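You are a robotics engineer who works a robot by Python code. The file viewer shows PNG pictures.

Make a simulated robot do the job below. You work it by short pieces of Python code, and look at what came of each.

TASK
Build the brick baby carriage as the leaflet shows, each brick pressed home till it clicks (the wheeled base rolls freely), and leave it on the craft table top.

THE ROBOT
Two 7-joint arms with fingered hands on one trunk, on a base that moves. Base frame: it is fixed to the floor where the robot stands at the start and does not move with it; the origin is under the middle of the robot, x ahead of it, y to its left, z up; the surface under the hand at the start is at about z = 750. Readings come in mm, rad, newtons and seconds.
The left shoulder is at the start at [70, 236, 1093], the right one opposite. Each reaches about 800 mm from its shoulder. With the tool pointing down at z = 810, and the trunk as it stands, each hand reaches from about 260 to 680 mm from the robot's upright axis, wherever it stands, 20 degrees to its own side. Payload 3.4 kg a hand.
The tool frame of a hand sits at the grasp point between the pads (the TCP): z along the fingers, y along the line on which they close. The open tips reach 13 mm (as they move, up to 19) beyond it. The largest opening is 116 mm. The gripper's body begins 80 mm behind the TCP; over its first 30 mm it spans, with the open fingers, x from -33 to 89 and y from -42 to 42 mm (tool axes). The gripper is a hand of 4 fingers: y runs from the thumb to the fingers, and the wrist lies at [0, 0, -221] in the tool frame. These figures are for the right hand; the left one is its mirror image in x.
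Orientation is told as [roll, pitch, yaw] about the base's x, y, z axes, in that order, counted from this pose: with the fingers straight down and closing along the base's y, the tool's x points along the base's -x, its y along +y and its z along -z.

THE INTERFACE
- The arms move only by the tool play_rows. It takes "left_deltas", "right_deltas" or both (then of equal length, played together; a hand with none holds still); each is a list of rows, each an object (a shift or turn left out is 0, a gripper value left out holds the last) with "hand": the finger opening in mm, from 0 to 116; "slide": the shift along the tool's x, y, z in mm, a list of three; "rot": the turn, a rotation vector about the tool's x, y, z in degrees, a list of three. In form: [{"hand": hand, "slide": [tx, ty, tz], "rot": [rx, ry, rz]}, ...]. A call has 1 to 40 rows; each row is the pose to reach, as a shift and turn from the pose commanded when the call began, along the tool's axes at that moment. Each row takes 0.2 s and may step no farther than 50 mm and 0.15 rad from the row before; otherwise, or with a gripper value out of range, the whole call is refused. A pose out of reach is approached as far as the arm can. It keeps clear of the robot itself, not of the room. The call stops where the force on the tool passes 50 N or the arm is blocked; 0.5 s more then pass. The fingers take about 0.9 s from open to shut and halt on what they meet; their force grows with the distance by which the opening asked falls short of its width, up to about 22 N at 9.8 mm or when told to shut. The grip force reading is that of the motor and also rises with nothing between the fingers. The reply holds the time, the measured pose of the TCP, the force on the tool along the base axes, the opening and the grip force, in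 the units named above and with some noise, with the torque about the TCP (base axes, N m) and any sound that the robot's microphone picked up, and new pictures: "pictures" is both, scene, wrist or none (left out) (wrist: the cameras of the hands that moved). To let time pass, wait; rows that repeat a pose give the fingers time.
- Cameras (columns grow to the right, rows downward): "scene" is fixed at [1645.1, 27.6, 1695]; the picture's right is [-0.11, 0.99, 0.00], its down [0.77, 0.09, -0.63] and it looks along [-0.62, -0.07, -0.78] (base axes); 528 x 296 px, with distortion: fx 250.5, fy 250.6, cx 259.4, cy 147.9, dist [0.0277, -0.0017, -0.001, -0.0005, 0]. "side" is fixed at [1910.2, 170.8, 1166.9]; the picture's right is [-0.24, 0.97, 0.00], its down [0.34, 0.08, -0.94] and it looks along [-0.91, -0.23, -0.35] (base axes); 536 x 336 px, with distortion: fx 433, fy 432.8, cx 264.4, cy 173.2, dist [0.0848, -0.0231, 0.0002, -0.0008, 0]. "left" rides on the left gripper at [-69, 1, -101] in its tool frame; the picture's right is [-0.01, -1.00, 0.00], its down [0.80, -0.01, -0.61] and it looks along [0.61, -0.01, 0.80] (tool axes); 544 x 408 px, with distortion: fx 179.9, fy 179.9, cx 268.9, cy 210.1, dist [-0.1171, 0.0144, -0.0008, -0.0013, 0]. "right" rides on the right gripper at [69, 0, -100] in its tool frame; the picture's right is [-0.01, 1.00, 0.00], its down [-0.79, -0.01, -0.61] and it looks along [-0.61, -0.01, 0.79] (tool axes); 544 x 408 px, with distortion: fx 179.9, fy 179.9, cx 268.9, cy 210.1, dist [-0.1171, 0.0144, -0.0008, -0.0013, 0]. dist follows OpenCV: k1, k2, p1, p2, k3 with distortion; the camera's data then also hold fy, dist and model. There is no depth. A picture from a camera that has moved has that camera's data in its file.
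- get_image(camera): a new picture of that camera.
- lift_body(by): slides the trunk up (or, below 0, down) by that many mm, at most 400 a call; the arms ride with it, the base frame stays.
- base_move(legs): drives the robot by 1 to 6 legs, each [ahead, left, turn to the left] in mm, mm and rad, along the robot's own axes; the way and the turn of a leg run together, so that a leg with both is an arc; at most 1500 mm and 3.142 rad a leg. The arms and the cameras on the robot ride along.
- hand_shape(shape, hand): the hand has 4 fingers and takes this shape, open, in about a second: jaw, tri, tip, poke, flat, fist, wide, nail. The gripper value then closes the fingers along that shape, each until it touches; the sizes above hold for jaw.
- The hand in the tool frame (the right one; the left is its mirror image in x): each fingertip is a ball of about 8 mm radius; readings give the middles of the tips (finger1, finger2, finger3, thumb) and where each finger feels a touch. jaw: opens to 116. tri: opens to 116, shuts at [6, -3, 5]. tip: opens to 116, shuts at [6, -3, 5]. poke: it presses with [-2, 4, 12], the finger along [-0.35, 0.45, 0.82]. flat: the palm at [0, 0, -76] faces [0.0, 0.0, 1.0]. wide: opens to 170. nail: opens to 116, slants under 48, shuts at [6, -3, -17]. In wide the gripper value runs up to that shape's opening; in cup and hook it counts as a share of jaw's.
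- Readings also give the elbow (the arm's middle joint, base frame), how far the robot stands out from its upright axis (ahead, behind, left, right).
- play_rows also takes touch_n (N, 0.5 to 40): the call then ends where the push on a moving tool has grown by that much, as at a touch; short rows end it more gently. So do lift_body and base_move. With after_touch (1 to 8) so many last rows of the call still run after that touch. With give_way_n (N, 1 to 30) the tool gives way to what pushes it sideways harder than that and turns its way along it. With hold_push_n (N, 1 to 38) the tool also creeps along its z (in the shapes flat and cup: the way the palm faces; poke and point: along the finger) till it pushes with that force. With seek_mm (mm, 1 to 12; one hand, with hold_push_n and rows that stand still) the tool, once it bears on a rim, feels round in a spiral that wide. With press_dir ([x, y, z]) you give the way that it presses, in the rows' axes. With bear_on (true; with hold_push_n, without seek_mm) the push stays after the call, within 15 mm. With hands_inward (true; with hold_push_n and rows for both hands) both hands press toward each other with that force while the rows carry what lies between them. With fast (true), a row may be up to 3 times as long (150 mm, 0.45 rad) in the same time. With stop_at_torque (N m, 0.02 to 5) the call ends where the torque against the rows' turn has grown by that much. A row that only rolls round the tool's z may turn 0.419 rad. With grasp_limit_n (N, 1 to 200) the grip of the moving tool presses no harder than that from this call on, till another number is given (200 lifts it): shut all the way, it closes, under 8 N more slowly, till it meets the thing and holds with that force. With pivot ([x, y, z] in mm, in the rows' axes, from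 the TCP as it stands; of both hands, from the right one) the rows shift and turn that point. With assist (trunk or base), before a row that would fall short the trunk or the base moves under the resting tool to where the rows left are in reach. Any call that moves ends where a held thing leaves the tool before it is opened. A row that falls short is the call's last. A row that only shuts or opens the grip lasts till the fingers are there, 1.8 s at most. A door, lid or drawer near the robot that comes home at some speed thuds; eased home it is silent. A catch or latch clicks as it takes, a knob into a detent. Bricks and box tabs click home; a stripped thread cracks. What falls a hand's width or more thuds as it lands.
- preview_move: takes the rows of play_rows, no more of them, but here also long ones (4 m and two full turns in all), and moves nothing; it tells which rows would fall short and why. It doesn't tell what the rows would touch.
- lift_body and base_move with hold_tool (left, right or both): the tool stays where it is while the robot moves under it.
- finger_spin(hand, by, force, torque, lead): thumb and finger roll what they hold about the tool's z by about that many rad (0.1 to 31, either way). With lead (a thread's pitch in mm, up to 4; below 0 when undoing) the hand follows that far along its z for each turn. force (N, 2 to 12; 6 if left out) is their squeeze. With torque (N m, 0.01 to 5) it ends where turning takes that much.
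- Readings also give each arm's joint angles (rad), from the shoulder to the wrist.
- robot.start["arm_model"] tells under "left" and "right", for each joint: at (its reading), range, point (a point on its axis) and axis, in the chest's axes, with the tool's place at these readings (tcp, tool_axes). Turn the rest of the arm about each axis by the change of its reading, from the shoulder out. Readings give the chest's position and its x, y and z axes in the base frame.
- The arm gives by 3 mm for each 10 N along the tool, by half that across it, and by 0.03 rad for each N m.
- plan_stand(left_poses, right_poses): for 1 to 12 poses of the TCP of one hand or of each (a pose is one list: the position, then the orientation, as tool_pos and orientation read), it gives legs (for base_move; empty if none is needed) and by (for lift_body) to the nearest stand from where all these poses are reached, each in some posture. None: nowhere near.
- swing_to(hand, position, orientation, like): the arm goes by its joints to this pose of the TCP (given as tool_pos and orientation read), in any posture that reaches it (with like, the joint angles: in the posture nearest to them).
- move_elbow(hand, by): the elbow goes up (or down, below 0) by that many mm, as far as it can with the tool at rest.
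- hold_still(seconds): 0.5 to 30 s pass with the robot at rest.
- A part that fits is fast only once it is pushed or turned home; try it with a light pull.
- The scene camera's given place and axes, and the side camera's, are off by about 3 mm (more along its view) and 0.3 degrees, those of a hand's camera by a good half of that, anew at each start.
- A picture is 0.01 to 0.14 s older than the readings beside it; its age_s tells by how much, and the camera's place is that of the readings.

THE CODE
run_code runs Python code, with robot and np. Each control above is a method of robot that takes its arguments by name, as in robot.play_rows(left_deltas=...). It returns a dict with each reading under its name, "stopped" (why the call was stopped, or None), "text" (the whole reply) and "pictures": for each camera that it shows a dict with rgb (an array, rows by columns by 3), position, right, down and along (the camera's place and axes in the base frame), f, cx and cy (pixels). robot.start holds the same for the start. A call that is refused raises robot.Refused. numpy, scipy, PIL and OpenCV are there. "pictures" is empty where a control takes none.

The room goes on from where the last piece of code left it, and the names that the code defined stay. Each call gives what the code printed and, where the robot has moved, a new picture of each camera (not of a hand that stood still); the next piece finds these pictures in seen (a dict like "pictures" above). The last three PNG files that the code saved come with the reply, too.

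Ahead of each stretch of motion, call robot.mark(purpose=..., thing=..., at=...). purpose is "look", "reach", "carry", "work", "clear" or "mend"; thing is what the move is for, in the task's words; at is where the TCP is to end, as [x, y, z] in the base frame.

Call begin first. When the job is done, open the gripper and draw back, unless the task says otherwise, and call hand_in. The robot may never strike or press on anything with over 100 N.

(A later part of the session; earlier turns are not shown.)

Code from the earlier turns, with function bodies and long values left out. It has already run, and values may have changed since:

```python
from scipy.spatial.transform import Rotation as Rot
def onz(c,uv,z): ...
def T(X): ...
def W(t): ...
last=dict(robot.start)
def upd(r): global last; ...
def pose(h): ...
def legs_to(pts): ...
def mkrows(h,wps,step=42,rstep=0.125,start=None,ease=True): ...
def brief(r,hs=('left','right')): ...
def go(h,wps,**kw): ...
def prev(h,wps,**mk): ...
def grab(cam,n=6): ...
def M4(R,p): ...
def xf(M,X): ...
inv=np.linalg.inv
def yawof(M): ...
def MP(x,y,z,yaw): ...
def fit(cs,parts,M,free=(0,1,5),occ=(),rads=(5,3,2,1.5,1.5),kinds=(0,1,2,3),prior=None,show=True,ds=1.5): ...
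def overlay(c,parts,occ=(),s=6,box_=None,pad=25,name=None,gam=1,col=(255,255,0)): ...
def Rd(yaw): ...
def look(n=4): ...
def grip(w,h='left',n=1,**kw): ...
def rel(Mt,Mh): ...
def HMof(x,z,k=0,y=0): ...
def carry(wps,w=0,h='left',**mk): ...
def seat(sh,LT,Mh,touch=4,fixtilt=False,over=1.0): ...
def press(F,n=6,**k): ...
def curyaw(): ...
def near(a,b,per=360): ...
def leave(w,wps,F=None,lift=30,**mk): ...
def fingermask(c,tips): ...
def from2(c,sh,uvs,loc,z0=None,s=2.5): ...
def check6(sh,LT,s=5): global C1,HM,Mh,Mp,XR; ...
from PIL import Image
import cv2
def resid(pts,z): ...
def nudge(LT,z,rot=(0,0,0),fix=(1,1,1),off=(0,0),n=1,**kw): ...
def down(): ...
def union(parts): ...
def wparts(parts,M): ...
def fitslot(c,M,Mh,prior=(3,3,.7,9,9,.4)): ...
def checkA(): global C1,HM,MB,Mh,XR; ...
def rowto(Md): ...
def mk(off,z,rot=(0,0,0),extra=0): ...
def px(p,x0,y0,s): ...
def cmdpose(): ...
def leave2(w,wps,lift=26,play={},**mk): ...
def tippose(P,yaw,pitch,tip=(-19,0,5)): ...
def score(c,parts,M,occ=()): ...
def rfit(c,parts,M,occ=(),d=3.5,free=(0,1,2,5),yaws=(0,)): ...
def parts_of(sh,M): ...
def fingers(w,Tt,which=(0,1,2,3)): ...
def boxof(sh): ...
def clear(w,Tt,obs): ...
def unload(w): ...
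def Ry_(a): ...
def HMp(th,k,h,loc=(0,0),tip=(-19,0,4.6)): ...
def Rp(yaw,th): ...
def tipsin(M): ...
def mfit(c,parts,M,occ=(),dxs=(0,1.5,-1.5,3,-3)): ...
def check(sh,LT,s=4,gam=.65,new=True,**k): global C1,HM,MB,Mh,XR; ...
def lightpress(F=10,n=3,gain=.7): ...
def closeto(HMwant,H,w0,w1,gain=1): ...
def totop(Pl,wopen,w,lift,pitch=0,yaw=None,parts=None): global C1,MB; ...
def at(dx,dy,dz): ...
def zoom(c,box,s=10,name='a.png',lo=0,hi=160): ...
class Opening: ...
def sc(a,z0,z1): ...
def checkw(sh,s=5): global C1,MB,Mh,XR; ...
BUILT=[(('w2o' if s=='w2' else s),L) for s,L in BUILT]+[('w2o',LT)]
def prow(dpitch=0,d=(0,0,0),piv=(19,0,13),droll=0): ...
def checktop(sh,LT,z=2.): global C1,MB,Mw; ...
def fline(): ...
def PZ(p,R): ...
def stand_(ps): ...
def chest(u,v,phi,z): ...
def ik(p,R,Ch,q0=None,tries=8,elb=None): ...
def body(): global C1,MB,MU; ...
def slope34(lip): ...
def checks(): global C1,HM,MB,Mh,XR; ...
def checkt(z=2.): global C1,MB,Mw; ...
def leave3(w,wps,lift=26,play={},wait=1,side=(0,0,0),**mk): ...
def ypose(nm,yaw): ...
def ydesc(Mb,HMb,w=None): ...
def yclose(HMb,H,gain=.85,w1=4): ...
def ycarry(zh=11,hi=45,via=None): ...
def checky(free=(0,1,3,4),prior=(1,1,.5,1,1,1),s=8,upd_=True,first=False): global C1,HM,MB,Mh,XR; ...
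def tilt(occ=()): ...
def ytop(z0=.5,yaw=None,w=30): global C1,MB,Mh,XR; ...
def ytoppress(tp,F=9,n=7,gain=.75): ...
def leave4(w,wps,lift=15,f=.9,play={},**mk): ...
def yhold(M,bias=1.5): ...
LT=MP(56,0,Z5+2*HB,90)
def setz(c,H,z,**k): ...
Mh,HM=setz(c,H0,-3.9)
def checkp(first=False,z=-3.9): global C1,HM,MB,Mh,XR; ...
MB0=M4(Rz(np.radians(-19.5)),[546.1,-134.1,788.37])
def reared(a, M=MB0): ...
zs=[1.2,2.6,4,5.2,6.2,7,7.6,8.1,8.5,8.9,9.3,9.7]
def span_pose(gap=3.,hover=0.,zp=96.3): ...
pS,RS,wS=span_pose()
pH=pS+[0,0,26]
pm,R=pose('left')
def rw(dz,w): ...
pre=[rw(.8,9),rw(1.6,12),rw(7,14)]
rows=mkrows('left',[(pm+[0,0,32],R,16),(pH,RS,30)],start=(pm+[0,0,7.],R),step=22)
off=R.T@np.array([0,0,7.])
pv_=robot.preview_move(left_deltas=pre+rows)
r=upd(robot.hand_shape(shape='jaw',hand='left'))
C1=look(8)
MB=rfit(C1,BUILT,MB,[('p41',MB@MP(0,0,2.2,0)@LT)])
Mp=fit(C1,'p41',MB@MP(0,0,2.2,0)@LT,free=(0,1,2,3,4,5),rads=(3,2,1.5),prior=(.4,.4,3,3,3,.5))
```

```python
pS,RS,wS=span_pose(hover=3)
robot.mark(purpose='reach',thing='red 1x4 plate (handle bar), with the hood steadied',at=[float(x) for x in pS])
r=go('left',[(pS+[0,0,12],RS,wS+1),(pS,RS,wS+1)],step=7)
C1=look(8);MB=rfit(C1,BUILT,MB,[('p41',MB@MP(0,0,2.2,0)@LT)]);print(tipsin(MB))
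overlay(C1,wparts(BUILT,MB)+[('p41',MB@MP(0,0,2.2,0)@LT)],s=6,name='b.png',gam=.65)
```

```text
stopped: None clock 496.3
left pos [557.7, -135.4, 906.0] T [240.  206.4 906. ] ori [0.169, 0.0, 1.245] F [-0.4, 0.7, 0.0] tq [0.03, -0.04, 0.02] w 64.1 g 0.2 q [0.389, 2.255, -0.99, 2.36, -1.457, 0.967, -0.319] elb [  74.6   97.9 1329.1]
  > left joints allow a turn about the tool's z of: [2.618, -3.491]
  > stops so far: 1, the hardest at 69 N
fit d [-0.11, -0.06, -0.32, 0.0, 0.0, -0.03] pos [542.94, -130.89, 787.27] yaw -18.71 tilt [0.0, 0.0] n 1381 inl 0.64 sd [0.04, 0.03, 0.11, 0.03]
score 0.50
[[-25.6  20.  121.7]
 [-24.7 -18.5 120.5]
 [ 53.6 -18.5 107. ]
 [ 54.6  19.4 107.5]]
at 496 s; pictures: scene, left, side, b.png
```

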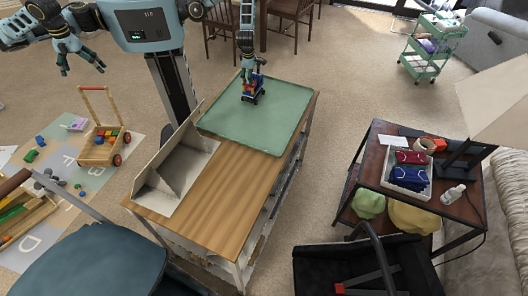

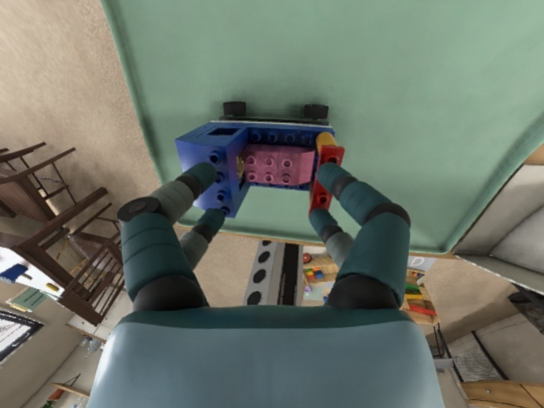

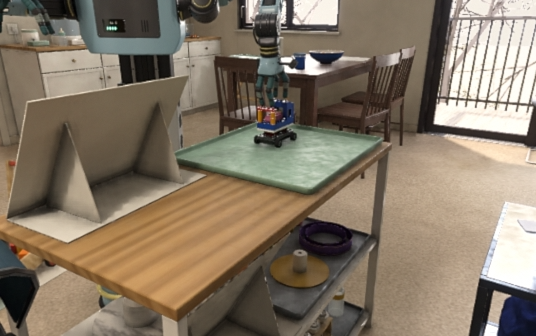

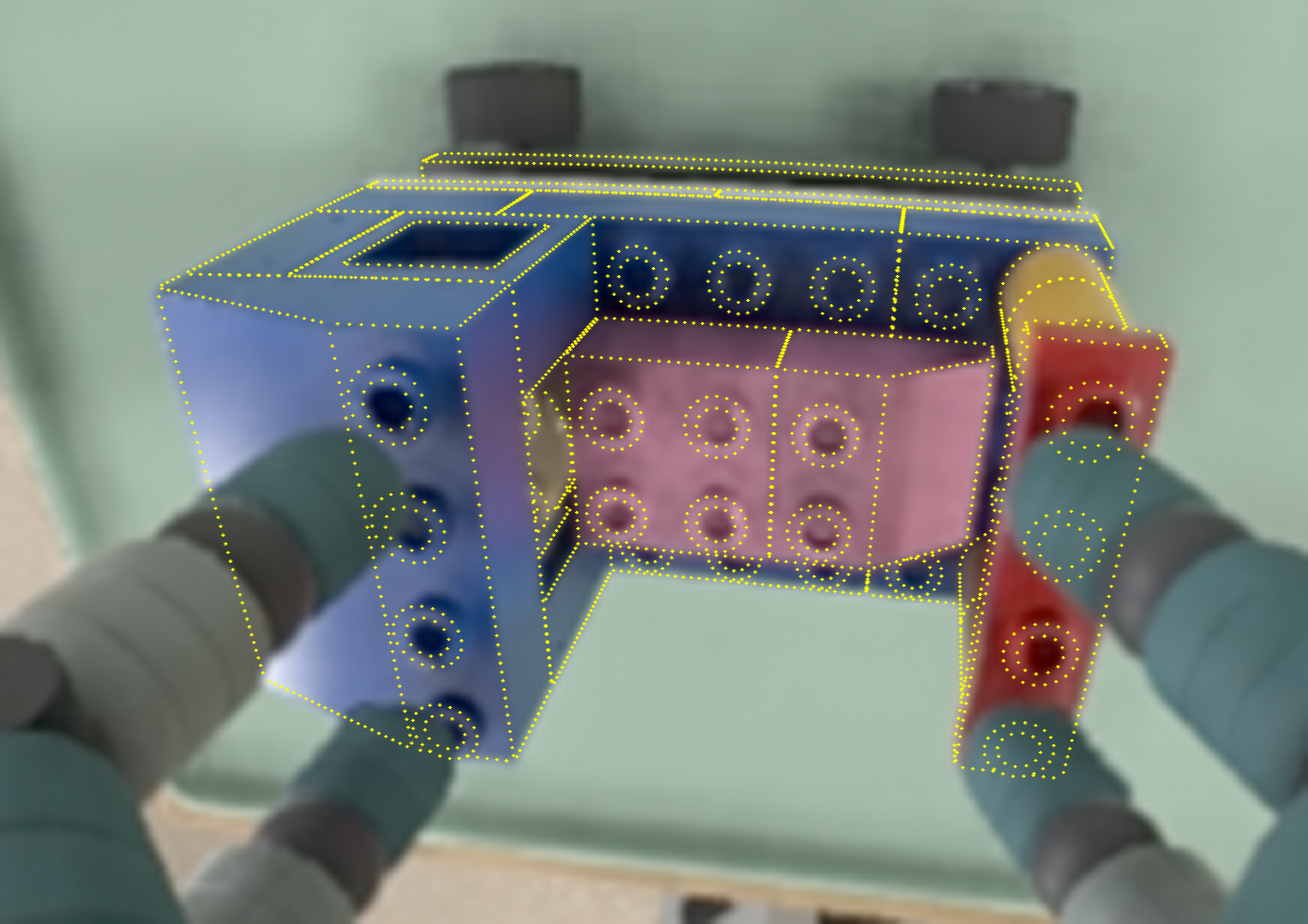

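```python
robot.mark(purpose='work',thing='red 1x4 plate (handle bar), with the hood steadied',at=[float(x) for x in span_pose()[0]])
d=MB[:3,:3]@np.array([1.6,-.3,0]);sl=(pose('left')[1].T@d).tolist()
r=upd(robot.play_rows(left_deltas=[{'slide':sl}]*4,hold_push_n=10,press_dir=down()));brief(r,('left',));print(r['left_fingertips']);fline()
C1=look(8);MB=mfit(C1,BUILT,MB,[('p41',MB@MP(0,0,2.2,0)@LT)]);print(tipsin(MB));M6=tilt()
overlay(C1,wparts(BUILT,MB)+[('p41',MB@MP(0,0,2.2,0)@LT)],s=6,name='b.png',gam=.65)
```

```text
stopped: None clock 497.3
left pos [557.8, -137.9, 900.9] T [240.9 204.1 900.9] ori [0.16, -0.005, 1.248] F [0.3, 0.4, 8.5] tq [-0.04, -0.38, 0.09] w 64.7 g 0.0 q [0.382, 2.243, -0.993, 2.356, -1.473, 0.951, -0.305] elb [  79.5  100.4 1331. ]
  > left_mean force: [0.06, -0.19, 4.92]
  > left_touch: [-, -, [23.0, -44.9, 13.6], [-21.4, -44.3, 12.8]]
  > right_mean force: [0.02, 0.27, -0.14]
  > left joints allow a turn about the tool's z of: [2.618, -3.491]
  > stops so far: 1, the hardest at 69 N
[[-18.8, 40.7, 3.7], [19.3, 41.2, 5.3], [19.1, -40.7, 4.1], [-19.0, -40.0, 5.1]]
F carriage [0.2 0.5 8.5] line at TCP height x 60.2 y 8.0
fit d [-0.09, -0.07, -0.21, 0.0, 0.0, 0.03] pos [542.03, -132.69, 786.56] yaw -18.60 tilt [0.0, 0.0] n 1374 inl 0.68 sd [0.04, 0.03, 0.1, 0.03]
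  score 0.51
[[-24.2  18.8 117.3]
 [-24.9 -19.3 115.6]
 [ 56.2 -18.9 103.7]
 [ 55.2  19.2 103. ]]
carriage tilt [ 0.2  0.3 -0. ]
at 497 s; pictures: scene, left, side, b.png
```

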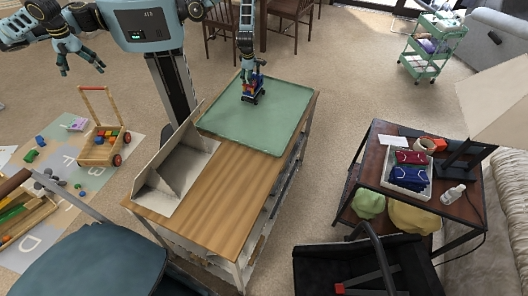

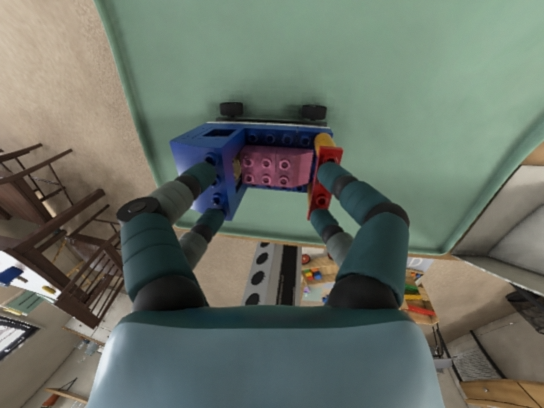

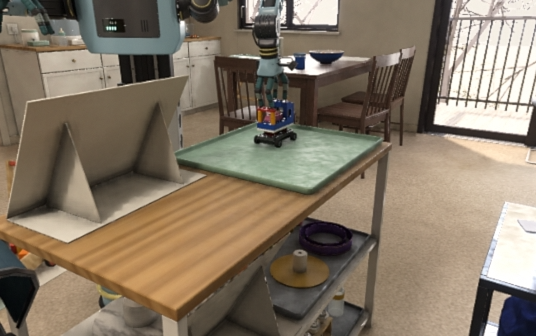

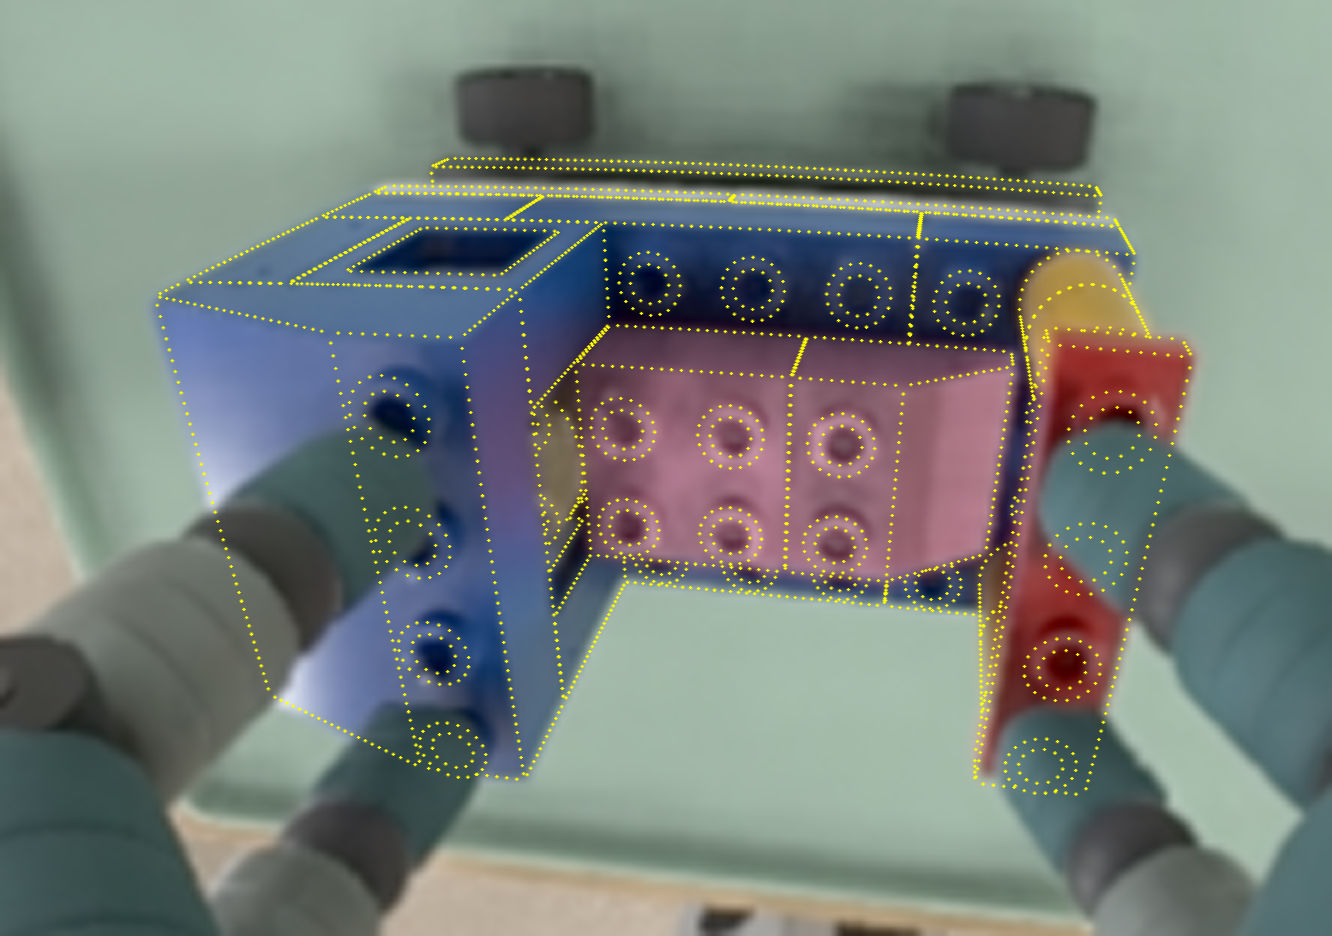

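```python
ck=press(19,6,press_dir=down());fline()
C1=look(8);MB=mfit(C1,BUILT,MB,[('p41',MB@MP(0,0,1,0)@LT)]);M6=tilt();print(tipsin(M6))
overlay(C1,wparts(BUILT,M6)+[('p41',M6@LT)],s=6,name='b.png',gam=.65)
```

```text
stopped: None clock 498.8
left pos [560.3, -138.9, 900.7] T [243.6 203.9 900.7] ori [0.146, -0.007, 1.245] F [-0.3, -0.2, 18.2] tq [-0.24, -0.63, -0.02] w 65.3 g 0.1 q [0.384, 2.239, -1.002, 2.351, -1.473, 0.937, -0.314] elb [  75.   99. 1329.]
  > left_mean force: [0.29, 0.46, 15.47]
  > left_touch: [[-20.2, 39.3, 11.4], [20.2, 38.6, 11.6], [23.4, -44.9, 12.7], [-21.1, -45.8, 13.4]]
  > right_mean force: [0.05, -0.07, -0.14]
  > left joints allow a turn about the tool's z of: [2.618, -3.491]
  > heard: click
  > stops so far: 1, the hardest at 69 N
[[-18.8, 40.7, 3.7], [19.3, 41.2, 5.3], [18.8, -41.4, 4.7], [-18.5, -41.0, 5.3]]
F carriage [-0.2 -0.3 18.2] line at TCP height x 56.3 y -1.5
fit d [-0.05, -0.01, -0.11, 0.0, 0.0, -0.01] pos [544.85, -133.69, 786.89] yaw -18.79 tilt [0.0, 0.0] n 1288 inl 0.65 sd [0.05, 0.03, 0.12, 0.03]
  score 0.49
carriage tilt [ 0.3  0.6 -0.1]
[[-25.4  18.8 114.8]
 [-26.  -19.3 113.2]
 [ 55.9 -18.5 102.7]
 [ 55.3  18.8 102.2]]
at 499 s; pictures: scene, side, b.png
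```

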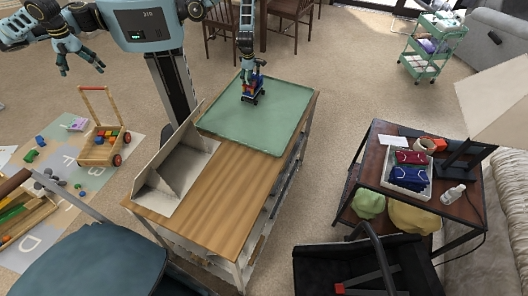

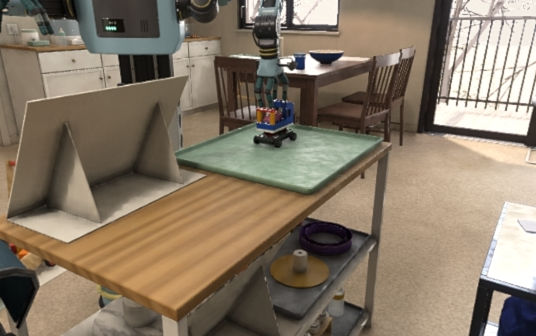

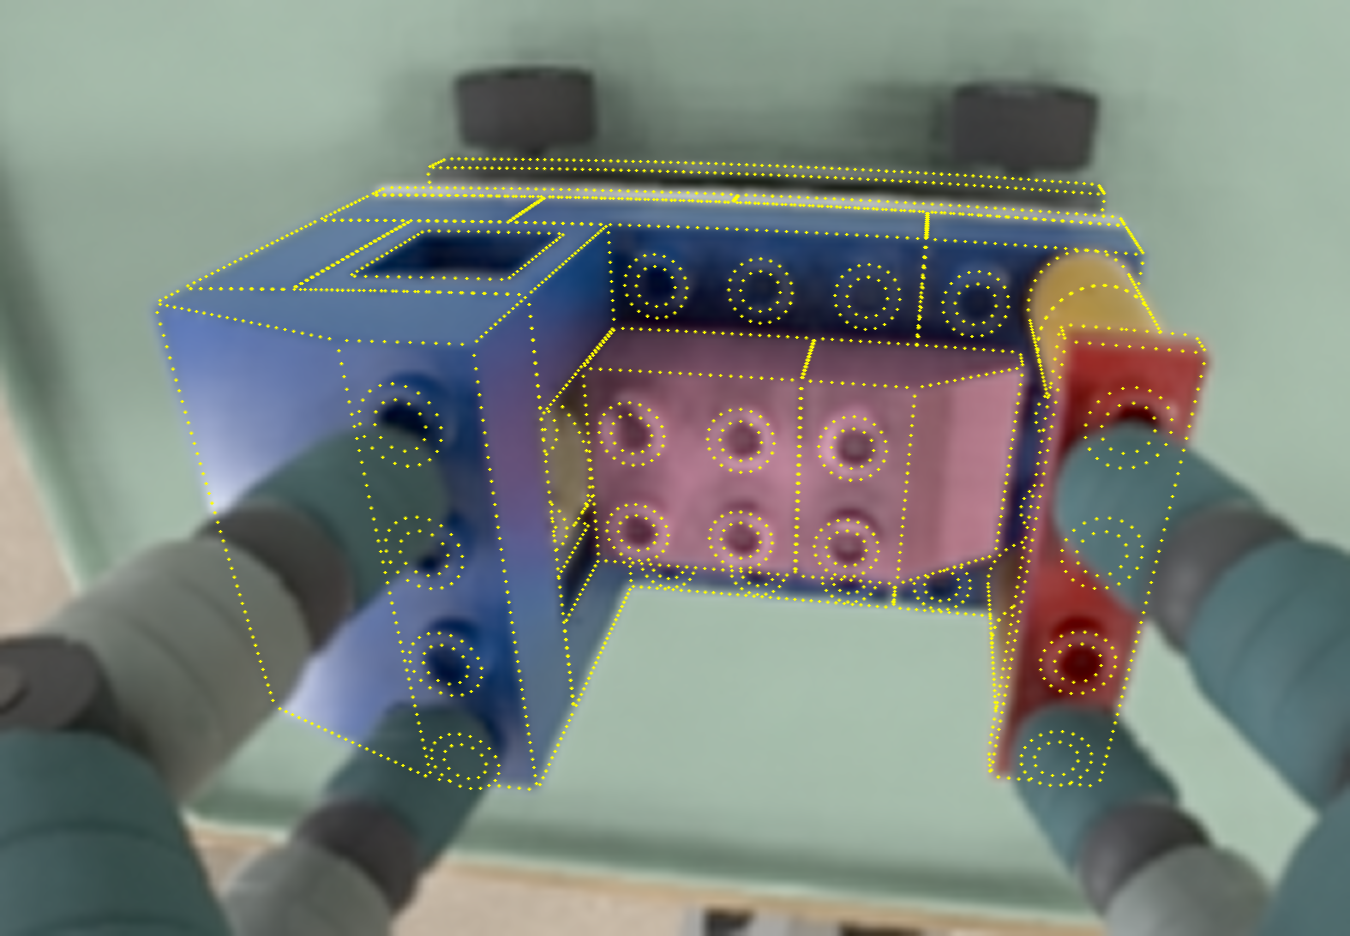

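```python
BUILT.append(('p41',LT.copy())) if BUILT[-1][0]!='p41' else None
for s,M in BUILT: print(s,np.round(M[:3,3],1),round(yawof(M)),boxof(s))
print(last['text'])
print('start T',T([0,0,0]),'now',T([*last['robot x, y, heading'][:2],0]))
import os;print([f for f in os.listdir('.') if f.endswith(('.png','.npy','.pkl'))])
cs=grab('scene',8);Image.fromarray(cv2.resize(cs['rgb'].clip(0,255).astype(np.uint8)[:,:380],None,fx=3.5,fy=3.5,interpolation=cv2.INTER_CUBIC)).save('a.png')
```

```text
base [0. 0. 0.] 0 (array([-63.9, -31.9,  -9.6]), array([63.9, 31.9,  4.5]))
b22 [32.  0.  0.] 0 (array([-15.9, -15.9,   0. ]), array([15.9, 15.9, 23.7]))
b22 [-32.   0.   0.] 0 (array([-15.9, -15.9,   0. ]), array([15.9, 15.9, 23.7]))
p44 [-32.    0.   19.2] 180 (array([-31.9, -31.9,   0. ]), array([31.9, 31.9, 10.9]))
p44 [32.  -0.  19.2] 180 (array([-31.9, -31.9,   0. ]), array([31.9, 31.9, 10.9]))
b42 [ -0.  -16.   25.6] 180 (array([-31.9, -15.9,   0. ]), array([31.9, 15.9, 23.7]))
b42 [ 0.  16.  25.6] 180 (array([-31.9, -15.9,   0. ]), array([31.9, 15.9, 23.7]))
b42 [48.   0.  25.6] 90 (array([-31.9, -15.9,   0. ]), array([31.9, 15.9, 23.7]))
b42 [-48.    0.   25.6] -90 (array([-31.9, -15.9,   0. ]), array([31.9, 15.9, 23.7]))
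s22 [32.   0.  44.8] 0 (array([-15.9, -15.9,   0. ]), array([15.9, 15.9, 23.7]))
b22 [ 0.   0.  44.8] 0 (array([-15.9, -15.9,   0. ]), array([15.9, 15.9, 23.7]))
r2 [-32.    0.   44.8] 0 (array([-16., -16.,   0.]), array([16. , 16. , 23.7]))
w2o [-32.   24.   44.8] 0 (array([-15.9,  -7.9,   0. ]), array([15.9,  7.9, 42.9]))
w2o [-32.  -24.   44.8] 0 (array([-15.9,  -7.9,   0. ]), array([15.9,  7.9, 42.9]))
w4o [-56.    0.   44.8] -90 (array([-31.9,  -7.9,   0. ]), array([31.9,  7.9, 42.9]))
s34 [-40.    0.   83.2] 180 (array([-23.9, -31.9,   0. ]), array([23.9, 31.9, 23.7]))
r1 [56.  24.  44.8] 180 (array([-8., -8.,  0.]), array([ 8. ,  8. , 23.7]))
r1 [ 56.  -24.   44.8] 135 (array([-8., -8.,  0.]), array([ 8. ,  8. , 23.7]))
r1 [56. 24. 64.] 135 (array([-8., -8.,  0.]), array([ 8. ,  8. , 23.7]))
r1 [ 56. -24.  64.] 135 (array([-8., -8.,  0.]), array([ 8. ,  8. , 23.7]))
p41 [56.   0.  83.2] 90 (array([-31.9,  -7.9,   0. ]), array([31.9,  7.9, 10.9]))
clock: 498.8
left_tool_pos: [560.3, -138.9, 900.7]
left_orientation: [0.146, -0.007, 1.245]
left_force: [-0.3, -0.2, 18.2]
left_mean force: [0.29, 0.46, 15.47]
left_wrist_torque: [-0.24, -0.63, -0.02]
left_gripper_width: 65.3
left_grasp_force: 0.1
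left_shape: jaw
left_fingertips: [[-18.8, 40.7, 3.7], [19.3, 41.2, 5.3], [18.8, -41.4, 4.7], [-18.5, -41.0, 5.3]]
left_touch: [[-20.2, 39.3, 11.4], [20.2, 38.6, 11.6], [23.4, -44.9, 12.7], [-21.1, -45.8, 13.4]]
left_joint angles: [0.384, 2.239, -1.002, 2.351, -1.473, 0.937, -0.314]
left_elbow: [367.3, -185.6, 1329.0]
right_tool_pos: [871.7, -746.4, 1109.1]
right_orientation: [0.002, 0.002, 0.29]
right_force: [0.8, -0.4, 0.1]
right_mean force: [0.05, -0.07, -0.14]
right_wrist_torque: [0.01, -0.01, 0.0]
right_gripper_width: 115.8
right_grasp_force: 0.1
right_shape: jaw
right_fingertips: [[18.9, 65.8, 4.6], [-18.6, 66.7, 5.3], [-18.7, -66.8, 6.2], [19.4, -65.5, 4.9]]
right_joint angles: [1.543, 1.04, -1.005, 2.185, -1.248, 2.014, 2.787]
right_elbow: [827.5, -1010.8, 1192.1]
left joints allow a turn about the tool's z of: [2.618, -3.491]
trunk travel left (down, up): [-688.0, 252.0]
robot x, y, heading: [476.7, -639.6, 0.289]
stands out: [395.0, 263.0, 532.0, 533.0]
chest position: [477.4, -640.0, 1182.6]
chest axes: [[0.9583, 0.2858, -0.0003], [-0.2858, 0.9583, 0.0015], [0.0007, -0.0013, 1.0]]
heard: click
stops so far: 1, the hardest at 69 N
start T [-332.   159.8    0. ] now [ 321.4 -297.7    0. ]
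['a.png', 'c.png', 'b.png']
at 499 s; pictures: a.png
```

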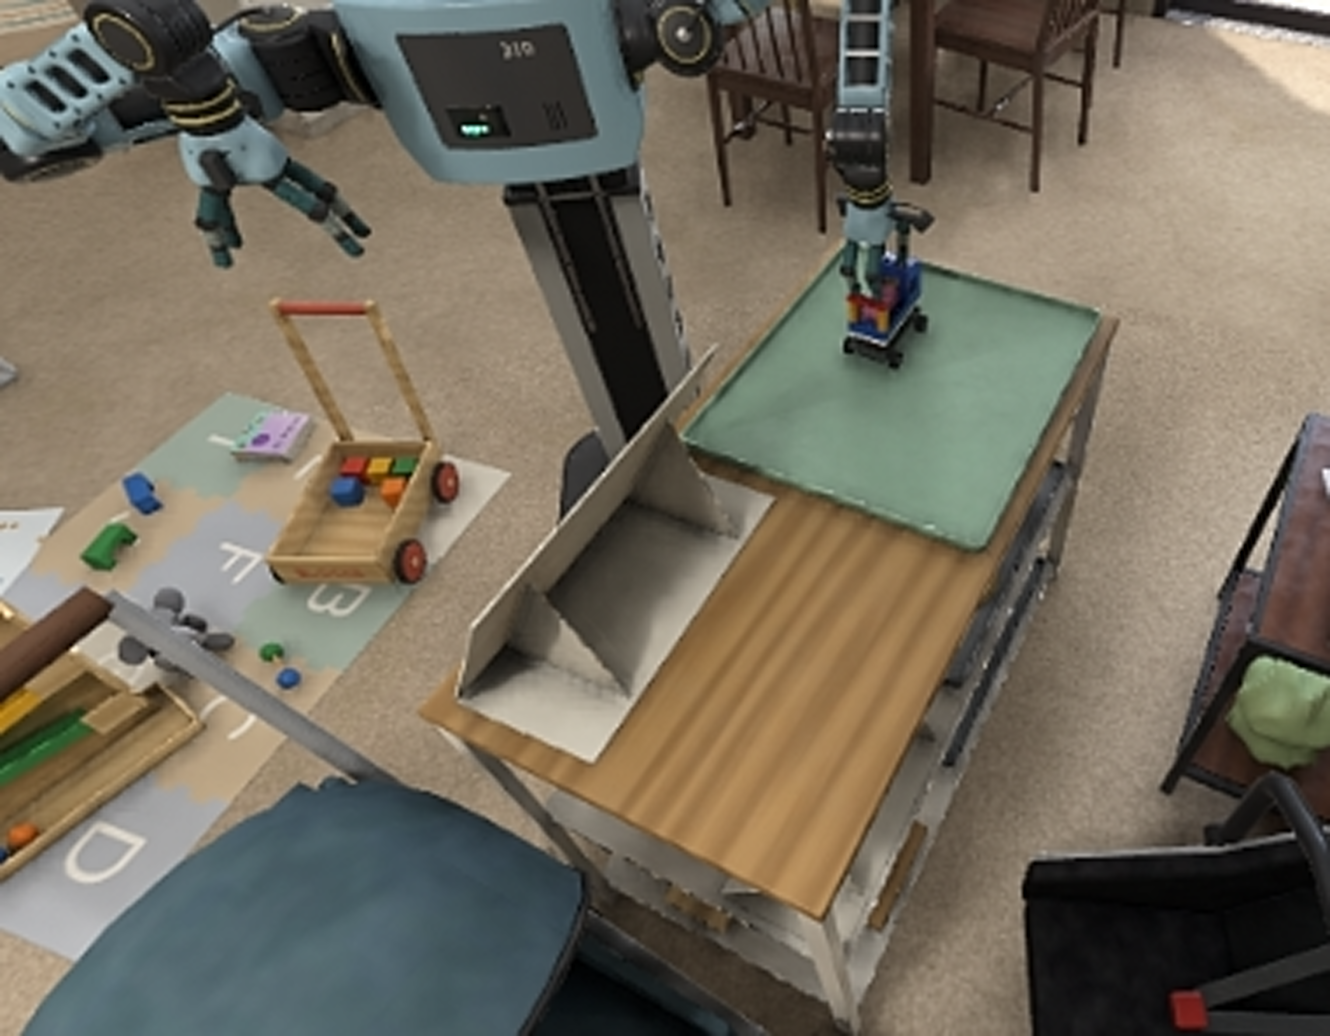

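```python
def sc(x,y,z): return np.round(T(onz(cs,np.array([x/3.5-.36,y/3.5-.36]),z)))
print('mat corner',sc(510,472,0),'mat edge',sc(80,957,0),sc(345,670,0))
print('walker wheels',sc(447,500,10),sc(412,582,10),'balls',sc(289,678,20))
print('robot base edge',sc(563,470,150),sc(563,470,250),sc(560,510,200))
for z in (800,950,1100): print('pram hood',z,sc(350,780,z),sc(583,875,z),sc(100,600,z),sc(60,970,z))
print('table',sc(420,713,748),sc(822,918,748),sc(1118,320,748),'stand',sc(775,495,750),sc(593,762,750),'tray',sc(985,552,765),sc(682,437,765))
Gr=MP(16,0,30,0)
for (u,v) in ((660,340),(680,340),(700,350)):
  for du in (100,150,200,250):
    for z in (1182,1100):
        p=W([u+16,v,748+32.5+30]);print(u,v,du,z,ik(p,Rd(-18.7),chest(321+du,-298,34.9,z),tries=3))
```

```text
mat corner [ 271. -865.    0.] mat edge [1470. -765.    0.] [ 871. -797.    0.]
walker wheels [ 416. -934.   10.] [ 640. -829.   10.] balls [ 937. -870.   20.]
robot base edge [ 299. -619.  150.] [ 358. -533.  250.] [ 426. -507.  200.]
pram hood 800 [1130.   17.  800.] [1109.  298.  800.] [1084. -423.  800.] [1367.  -78.  800.]
pram hood 950 [1145.  132.  950.] [1127.  366.  950.] [1107. -234.  950.] [1343.   53.  950.]
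pram hood 1100 [1161.  247. 1100.] [1146.  434. 1100.] [1130.  -46. 1100.] [1318.  184. 1100.]
table [1032.  -13.  748.] [1036.  521.  748.] [-10. 525. 748.] stand [570. 195. 750.] [999. 208. 750.] tray [551. 505. 765.] [541.  23. 765.]
660 340 100 1182 (np.float64(0.0), [1.08, 0.69, -1.12, 0.87, -1.93, 1.43, -2.06], [423.0, 179.0, 1086.0])
660 340 100 1100 (np.float64(0.0), [1.22, 0.78, -1.17, 1.03, -1.86, 1.58, -1.99], [408.0, 194.0, 1039.0])
660 340 150 1182 (np.float64(0.0), [1.02, 0.9, -1.17, 1.13, -1.85, 1.39, -2.0], [416.0, 194.0, 1093.0])
660 340 150 1100 (np.float64(0.0), [1.1, 0.96, -1.07, 1.26, -1.85, 1.59, -1.96], [405.0, 201.0, 1033.0])
660 340 200 1182 (np.float64(0.0), [0.87, 1.06, -1.05, 1.31, -1.86, 1.39, -2.0], [416.0, 194.0, 1094.0])
660 340 200 1100 (np.float64(0.0), [0.99, 1.14, -1.0, 1.43, -1.8, 1.57, -1.96], [405.0, 200.0, 1038.0])
660 340 250 1182 (np.float64(0.0), [0.72, 1.22, -0.96, 1.45, -1.81, 1.35, -2.02], [421.0, 190.0, 1106.0])
660 340 250 1100 (np.float64(0.0), [0.85, 1.31, -0.92, 1.56, -1.74, 1.52, -1.99], [410.0, 193.0, 1052.0])
680 340 100 1182 (np.float64(0.0), [1.14, 0.59, -1.17, 0.73, -1.92, 1.4, -2.09], [450.0, 170.0, 1092.0])
680 340 100 1100 (np.float64(0.0), [1.29, 0.7, -1.26, 0.91, -1.82, 1.54, -2.01], [432.0, 188.0, 1047.0])
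680 340 150 1182 (np.float64(0.0), [1.05, 0.82, -1.17, 1.04, -1.87, 1.41, -2.01], [437.0, 189.0, 1090.0])
680 340 150 1100 (np.float64(0.0), [1.12, 0.88, -1.06, 1.18, -1.89, 1.61, -1.97], [426.0, 198.0, 1030.0])
680 340 200 1182 (np.float64(0.0), [0.89, 0.99, -1.02, 1.25, -1.9, 1.42, -2.0], [435.0, 192.0, 1086.0])
680 340 200 1100 (np.float64(0.0), [1.01, 1.06, -0.98, 1.37, -1.85, 1.6, -1.96], [425.0, 200.0, 1031.0])
680 340 250 1182 (np.float64(0.0), [0.79, 1.16, -1.0, 1.4, -1.83, 1.37, -2.01], [438.0, 192.0, 1101.0])
680 340 250 1100 (np.float64(0.0), [0.96, 1.25, -1.02, 1.51, -1.75, 1.53, -1.97], [427.0, 197.0, 1050.0])
700 350 100 1182 (np.float64(0.1), [1.27, 0.36, -1.33, 0.27, -1.78, 1.33, -2.29], [511.0, 138.0, 1109.0])
700 350 100 1100 (np.float64(0.0), [1.35, 0.57, -1.32, 0.67, -1.79, 1.51, -2.1], [468.0, 174.0, 1055.0])
700 350 150 1182 (np.float64(0.0), [1.1, 0.71, -1.18, 0.86, -1.88, 1.4, -2.08], [468.0, 182.0, 1091.0])
700 350 150 1100 (np.float64(0.0), [1.23, 0.8, -1.17, 1.02, -1.85, 1.57, -2.02], [453.0, 196.0, 1040.0])
700 350 200 1182 (np.float64(0.0), [0.99, 0.91, -1.12, 1.11, -1.87, 1.4, -2.04], [461.0, 193.0, 1090.0])
700 350 200 1100 (np.float64(0.0), [1.07, 0.97, -1.01, 1.24, -1.87, 1.61, -2.0], [450.0, 200.0, 1030.0])
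700 350 250 1182 (np.float64(0.0), [0.88, 1.08, -1.07, 1.29, -1.83, 1.38, -2.03], [462.0, 195.0, 1098.0])
700 350 250 1100 (np.float64(0.0), [0.96, 1.15, -0.96, 1.41, -1.81, 1.57, -2.0], [451.0, 199.0, 1038.0])
at 499 s; pictures: none, as the robot has not moved
```

```python
obs=[('hood','s34',MB@BUILT[15][1]),('win','w2o',MB@BUILT[12][1]),('bar','p41',MB@LT),('post','r1',MB@BUILT[18][1]),('pink','s22',MB@BUILT[9][1])]
yw=yawof(MB)
for x in (15,16.5,18):
  for z in (38,42):
    for w in (63,86):
        print(x,z,w,{k:v[0] for k,v in clear(w,M4(Rd(yw),xf(MB,np.array([x,0,z]))),obs).items()})
pG=xf(MB,np.array([16.5,0,42.]));RG_=Rd(yw)
print(ik(pG,RG_,chest(321.4,-297.7,34.9,1182)))
r=prev('left',[(pose('left')[0]+[0,0,24],pose('left')[1]),(pG+[0,0,96],RG_),(pG,RG_)])
```

```text
15 38 63 {'hood': -0.7, 'win': 2.7, 'bar': 2.5, 'post': 5.8, 'pink': 17.8}
15 38 86 {'hood': -0.7, 'win': 3.8, 'bar': 3.1, 'post': 7.2, 'pink': 23.3}
15 42 63 {'hood': -0.5, 'win': 4.0, 'bar': 3.4, 'post': 7.8, 'pink': 16.7}
15 42 86 {'hood': -0.5, 'win': 6.1, 'bar': 4.4, 'post': 9.4, 'pink': 26.0}
16.5 38 63 {'hood': 0.8, 'win': 4.0, 'bar': 1.1, 'post': 4.8, 'pink': 17.8}
16.5 38 86 {'hood': 0.8, 'win': 5.0, 'bar': 1.8, 'post': 6.4, 'pink': 23.3}
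16.5 42 63 {'hood': 1.0, 'win': 5.1, 'bar': 2.1, 'post': 7.0, 'pink': 16.7}
16.5 42 86 {'hood': 1.0, 'win': 7.1, 'bar': 3.2, 'post': 8.6, 'pink': 26.0}
18 38 63 {'hood': 2.3, 'win': 5.2, 'bar': -0.2, 'post': 3.9, 'pink': 17.8}
18 38 86 {'hood': 2.3, 'win': 6.2, 'bar': 0.5, 'post': 5.6, 'pink': 23.3}
18 42 63 {'hood': 2.5, 'win': 6.3, 'bar': 0.8, 'post': 6.0, 'pink': 16.7}
18 42 86 {'hood': 2.5, 'win': 8.1, 'bar': 2.0, 'post': 7.7, 'pink': 26.0}
(np.float64(0.0), [0.28, 2.1, -1.16, 2.26, -1.63, 0.63, -1.86], [81.0, 127.0, 1296.0])
every row is in reach
left fingertips at the last pose, as now bent (base frame): [[587.0, -105.0, 818.0], [551.0, -93.0, 818.0], [525.0, -170.0, 818.0], [561.0, -183.0, 817.0]]
at 499 s; pictures: scene, side
```

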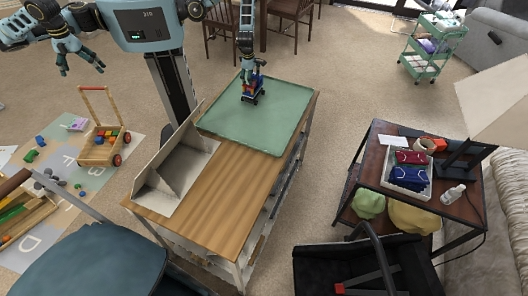

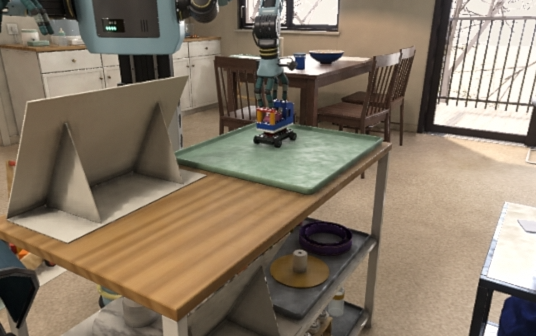

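```python
pG=xf(MB,np.array([14.,0,42.]))
robot.mark(purpose='reach',thing='finished baby carriage',at=[float(x) for x in pG])
r=leave3(88,[(pG+[0,0,94],RG_,88),(pG+[0,0,40],RG_,88)],lift=24,step=26,rstep=.14)
C1=look(8);MB=rfit(C1,BUILT,MB,[]);M6=tilt();print(tipsin(MB))
Mp=fit(C1,'p41',MB@LT,free=(0,1,2,3,4,5),rads=(3,2,1.5),prior=(.4,.4,3,3,3,.5));rel(MB@LT,Mp)
overlay(C1,wparts(BUILT,M6),s=4,name='b.png',gam=.65)
```

```text
stopped: None clock 503.3
left pos [555.0, -135.1, 869.4] T [237.4 205.8 869.4] ori [-0.003, 0.022, -0.324] F [-0.5, 0.1, 1.1] tq [-0.04, 0.0, -0.01] w 87.6 g 0.0 q [0.539, 2.201, -1.251, 2.325, -1.538, 0.806, -1.974] elb [  56.3   94.5 1306.4]
  > left joints allow a turn about the tool's z of: [1.047, -4.887]
  > stops so far: 1, the hardest at 69 N
fit d [0.25, -0.04, 1.25, 0.0, 0.0, 0.1] pos [542.55, -132.08, 788.14] yaw -18.91 tilt [0.0, 0.0] n 1180 inl 0.65 sd [0.02, 0.02, 0.05, 0.04]
score 0.53
carriage tilt [ 1.   0.2 -0.1]
[[ 31.5  53.6  76.9]
 [ -6.   53.2  76.7]
 [ -6.  -50.9  77. ]
 [ 31.6 -50.3  76.5]]
fit d [-0.27, -0.36, -1.04, 0.23, -0.49, -0.01] pos [595.26, -150.58, 870.3] yaw 71.08 tilt [-0.49, -0.23] n 179 inl 0.84 sd [0.06, 0.05, 0.15, 0.4, 0.4, 0.12]
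REL pos [-0.42, 0.14, -1.04] rot [-0.39, -0.37, -0.01]
at 503 s; pictures: scene, left, side, b.png
```

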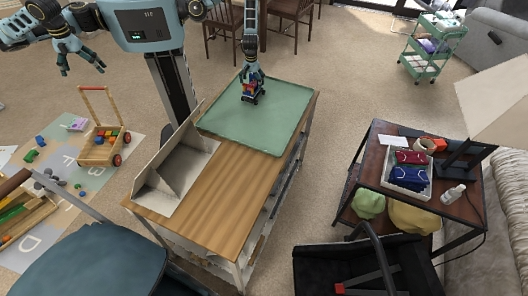

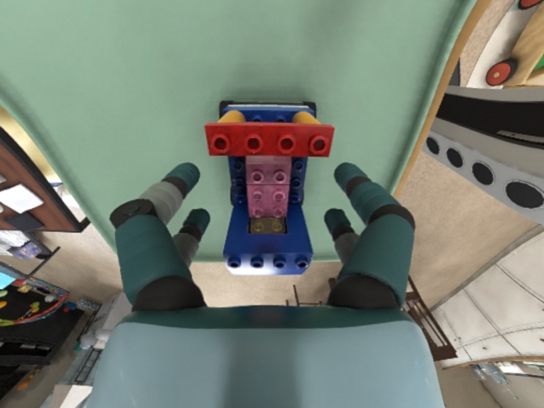

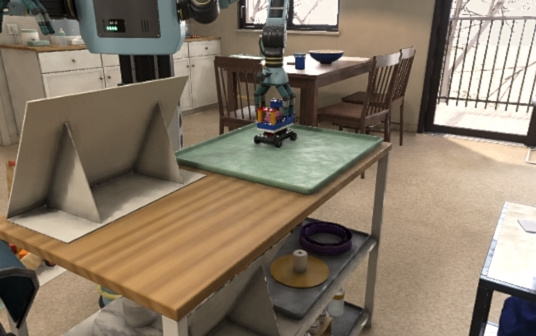

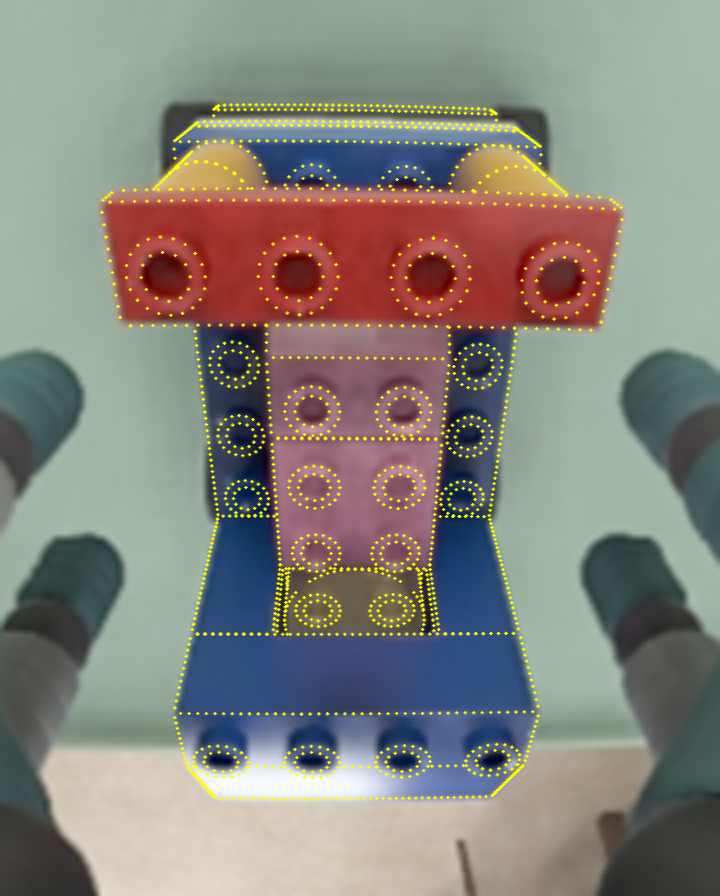

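```python
yw=yawof(MB);pG=xf(MB,np.array([17.,0,42.]));RG_=Rd(yw)
robot.mark(purpose='reach',thing='finished baby carriage',at=[float(x) for x in pG])
r=go('left',[(pG+[0,0,18],RG_,82),(pG,RG_,76)],step=12)
C1=look(8);MB=rfit(C1,BUILT,MB,[]);print(tipsin(MB))
overlay(C1,wparts(BUILT,MB),s=3,name='b.png',gam=.65)
```

```text
stopped: None clock 504.7
left pos [559.2, -138.6, 829.5] T [242.5 203.8 829.5] ori [-0.001, 0.004, -0.332] F [0.9, -1.1, 0.2] tq [0.0, -0.01, 0.03] w 77.4 g 0.1 q [0.483, 2.086, -1.302, 2.274, -1.677, 0.719, -1.878] elb [  61.9  117.3 1281.4]
  > left joints allow a turn about the tool's z of: [1.047, -4.887]
  > stops so far: 1, the hardest at 69 N
fit d [-0.18, 0.14, -0.7, 0.0, 0.0, 0.02] pos [542.07, -132.31, 787.44] yaw -18.95 tilt [0.0, 0.0] n 834 inl 0.72 sd [0.02, 0.02, 0.06, 0.03]
score 0.55
[[ 37.   45.6  37.2]
 [ -1.1  44.6  37.5]
 [ -1.5 -44.6  36.4]
 [ 37.7 -46.6  37.5]]
at 505 s; pictures: scene, left, side, b.png
```

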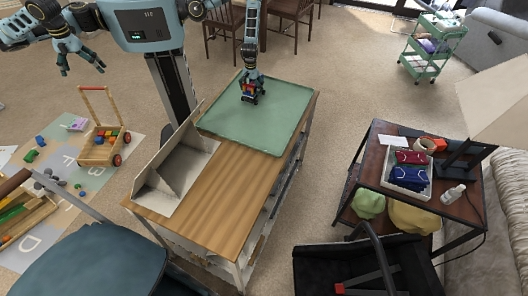

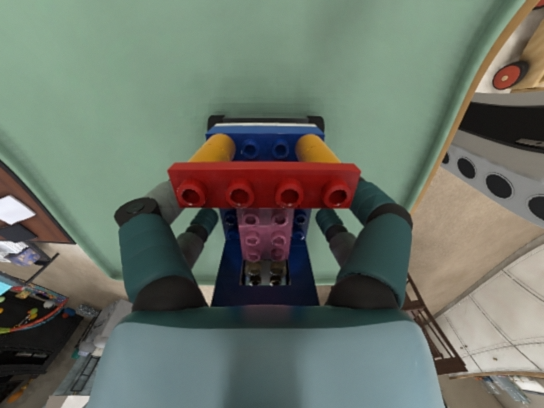

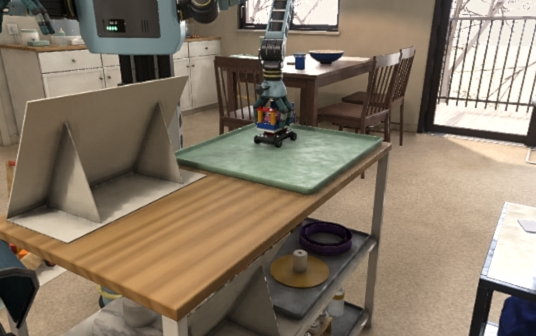

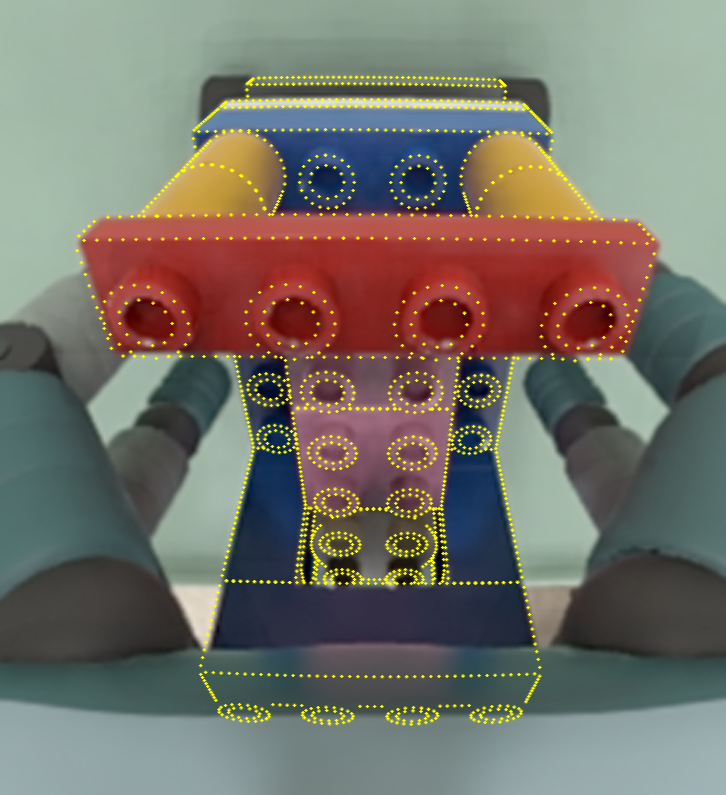

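```python
r=grip(50,grasp_limit_n=13)
F0=np.array(r['left_force'])
C1=look(8);MB=rfit(C1,BUILT,MB,[]);M6=tilt();print(tipsin(MB));HC=inv(C1['TM'])@M6
pm,R=pose('left')
pUp=pm+[0,0,48]
pT=W([706,345,748+(pm[2]-755.5)]);print(pT,legs_to([(321.4+170,-297.7,None)]))
```

```text
stopped: None clock 506.1
left pos [559.2, -138.5, 829.2] T [242.4 203.9 829.2] ori [0.001, 0.003, -0.332] F [0.7, 1.8, 0.8] tq [0.03, 0.05, 0.01] w 58.0 g 12.7 q [0.483, 2.084, -1.302, 2.274, -1.679, 0.717, -1.878] elb [  61.9  117.3 1281.4]
  > left_mean force: [0.23, 0.38, 0.23]
  > left_touch: [[-19.9, 32.5, 4.8], [18.7, 31.8, 4.8], [18.6, -31.1, 4.6], [-19.3, -31.6, 3.5]]
  > right_mean force: [0.0, 0.04, 0.24]
  > left joints allow a turn about the tool's z of: [1.047, -4.887]
  > stops so far: 1, the hardest at 69 N
[[-19.2, 36.8, 5.1], [19.6, 36.9, 5.4], [19.0, -37.1, 5.6], [-19.0, -37.3, 3.4]]
fit d [0.09, -0.05, 0.46, 0.0, 0.0, 0.01] pos [541.64, -132.94, 787.89] yaw -19.35 tilt [0.0, 0.0] n 828 inl 0.70 sd [0.02, 0.02, 0.06, 0.03]
score 0.56
carriage tilt [ 0.7 -0.1 -0.2]
[[ 37.4  37.5  36.2]
 [ -1.4  37.4  36. ]
 [ -0.4 -36.6  35.7]
 [ 37.6 -36.6  37.8]]
[1043.6 -150.1  821.7] [[139.47838765595745, -97.1178803957796, 0.0]]
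at 506 s; pictures: scene, left, side
```

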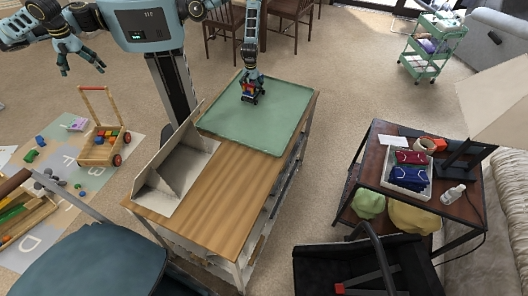

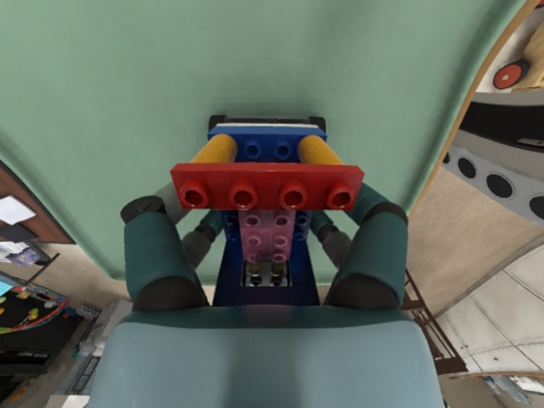

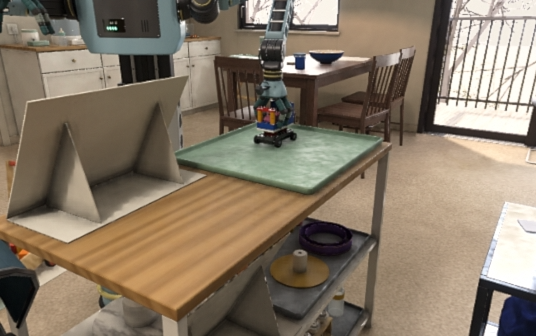

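```python
robot.mark(purpose='carry',thing='finished baby carriage',at=[float(x) for x in pT])
r=carry([(pm+[0,0,14],R)],w=None,step=5)
C1=look(8);M6=fit(C1,BUILT,C1['TM']@HC,free=(0,1,2,3,4,5),rads=(3,2,1.5,1.5),prior=(3,3,3,4,4,4));X=inv(C1['TM']@HC)@M6
print('shift in hand',np.round(X[:3,3],2),np.round(np.degrees(Rot.from_matrix(X[:3,:3]).as_rotvec()),2))
overlay(C1,wparts(BUILT,M6),s=3,name='b.png',gam=.65)
cs=grab('side',8);zoom(cs,(235,70,325,160),s=10,name='a.png',hi=230)
```

```text
stopped: None clock 507.3
left pos [557.5, -139.6, 842.7] T [241.2 202.4 842.7] ori [-0.001, 0.003, -0.33] F [0.7, -1.0, -1.7] tq [0.01, -0.05, -0.02] w 58.0 g 12.9 q [0.499, 2.128, -1.283, 2.3, -1.63, 0.737, -1.908] elb [  57.4  109.5 1293.5]
  > left_touch: [[-19.5, 32.3, 4.7], [19.6, 32.3, 5.3], [18.3, -32.6, 5.2], [-19.8, -32.5, 4.3]]
  > left joints allow a turn about the tool's z of: [1.047, -4.887]
  > stops so far: 1, the hardest at 69 N
fit d [0.21, -0.2, -0.44, -0.27, -0.42, 0.09] pos [540.41, -133.68, 800.78] yaw -19.30 tilt [-0.72, -0.28] n 838 inl 0.73 sd [0.04, 0.07, 0.06, 0.06, 0.03, 0.03]
shift in hand [ 0.3 -0.1 -0.4] [-0.1 -0.5  0.1]
at 507 s; pictures: scene, left, side, b.png, a.png
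```

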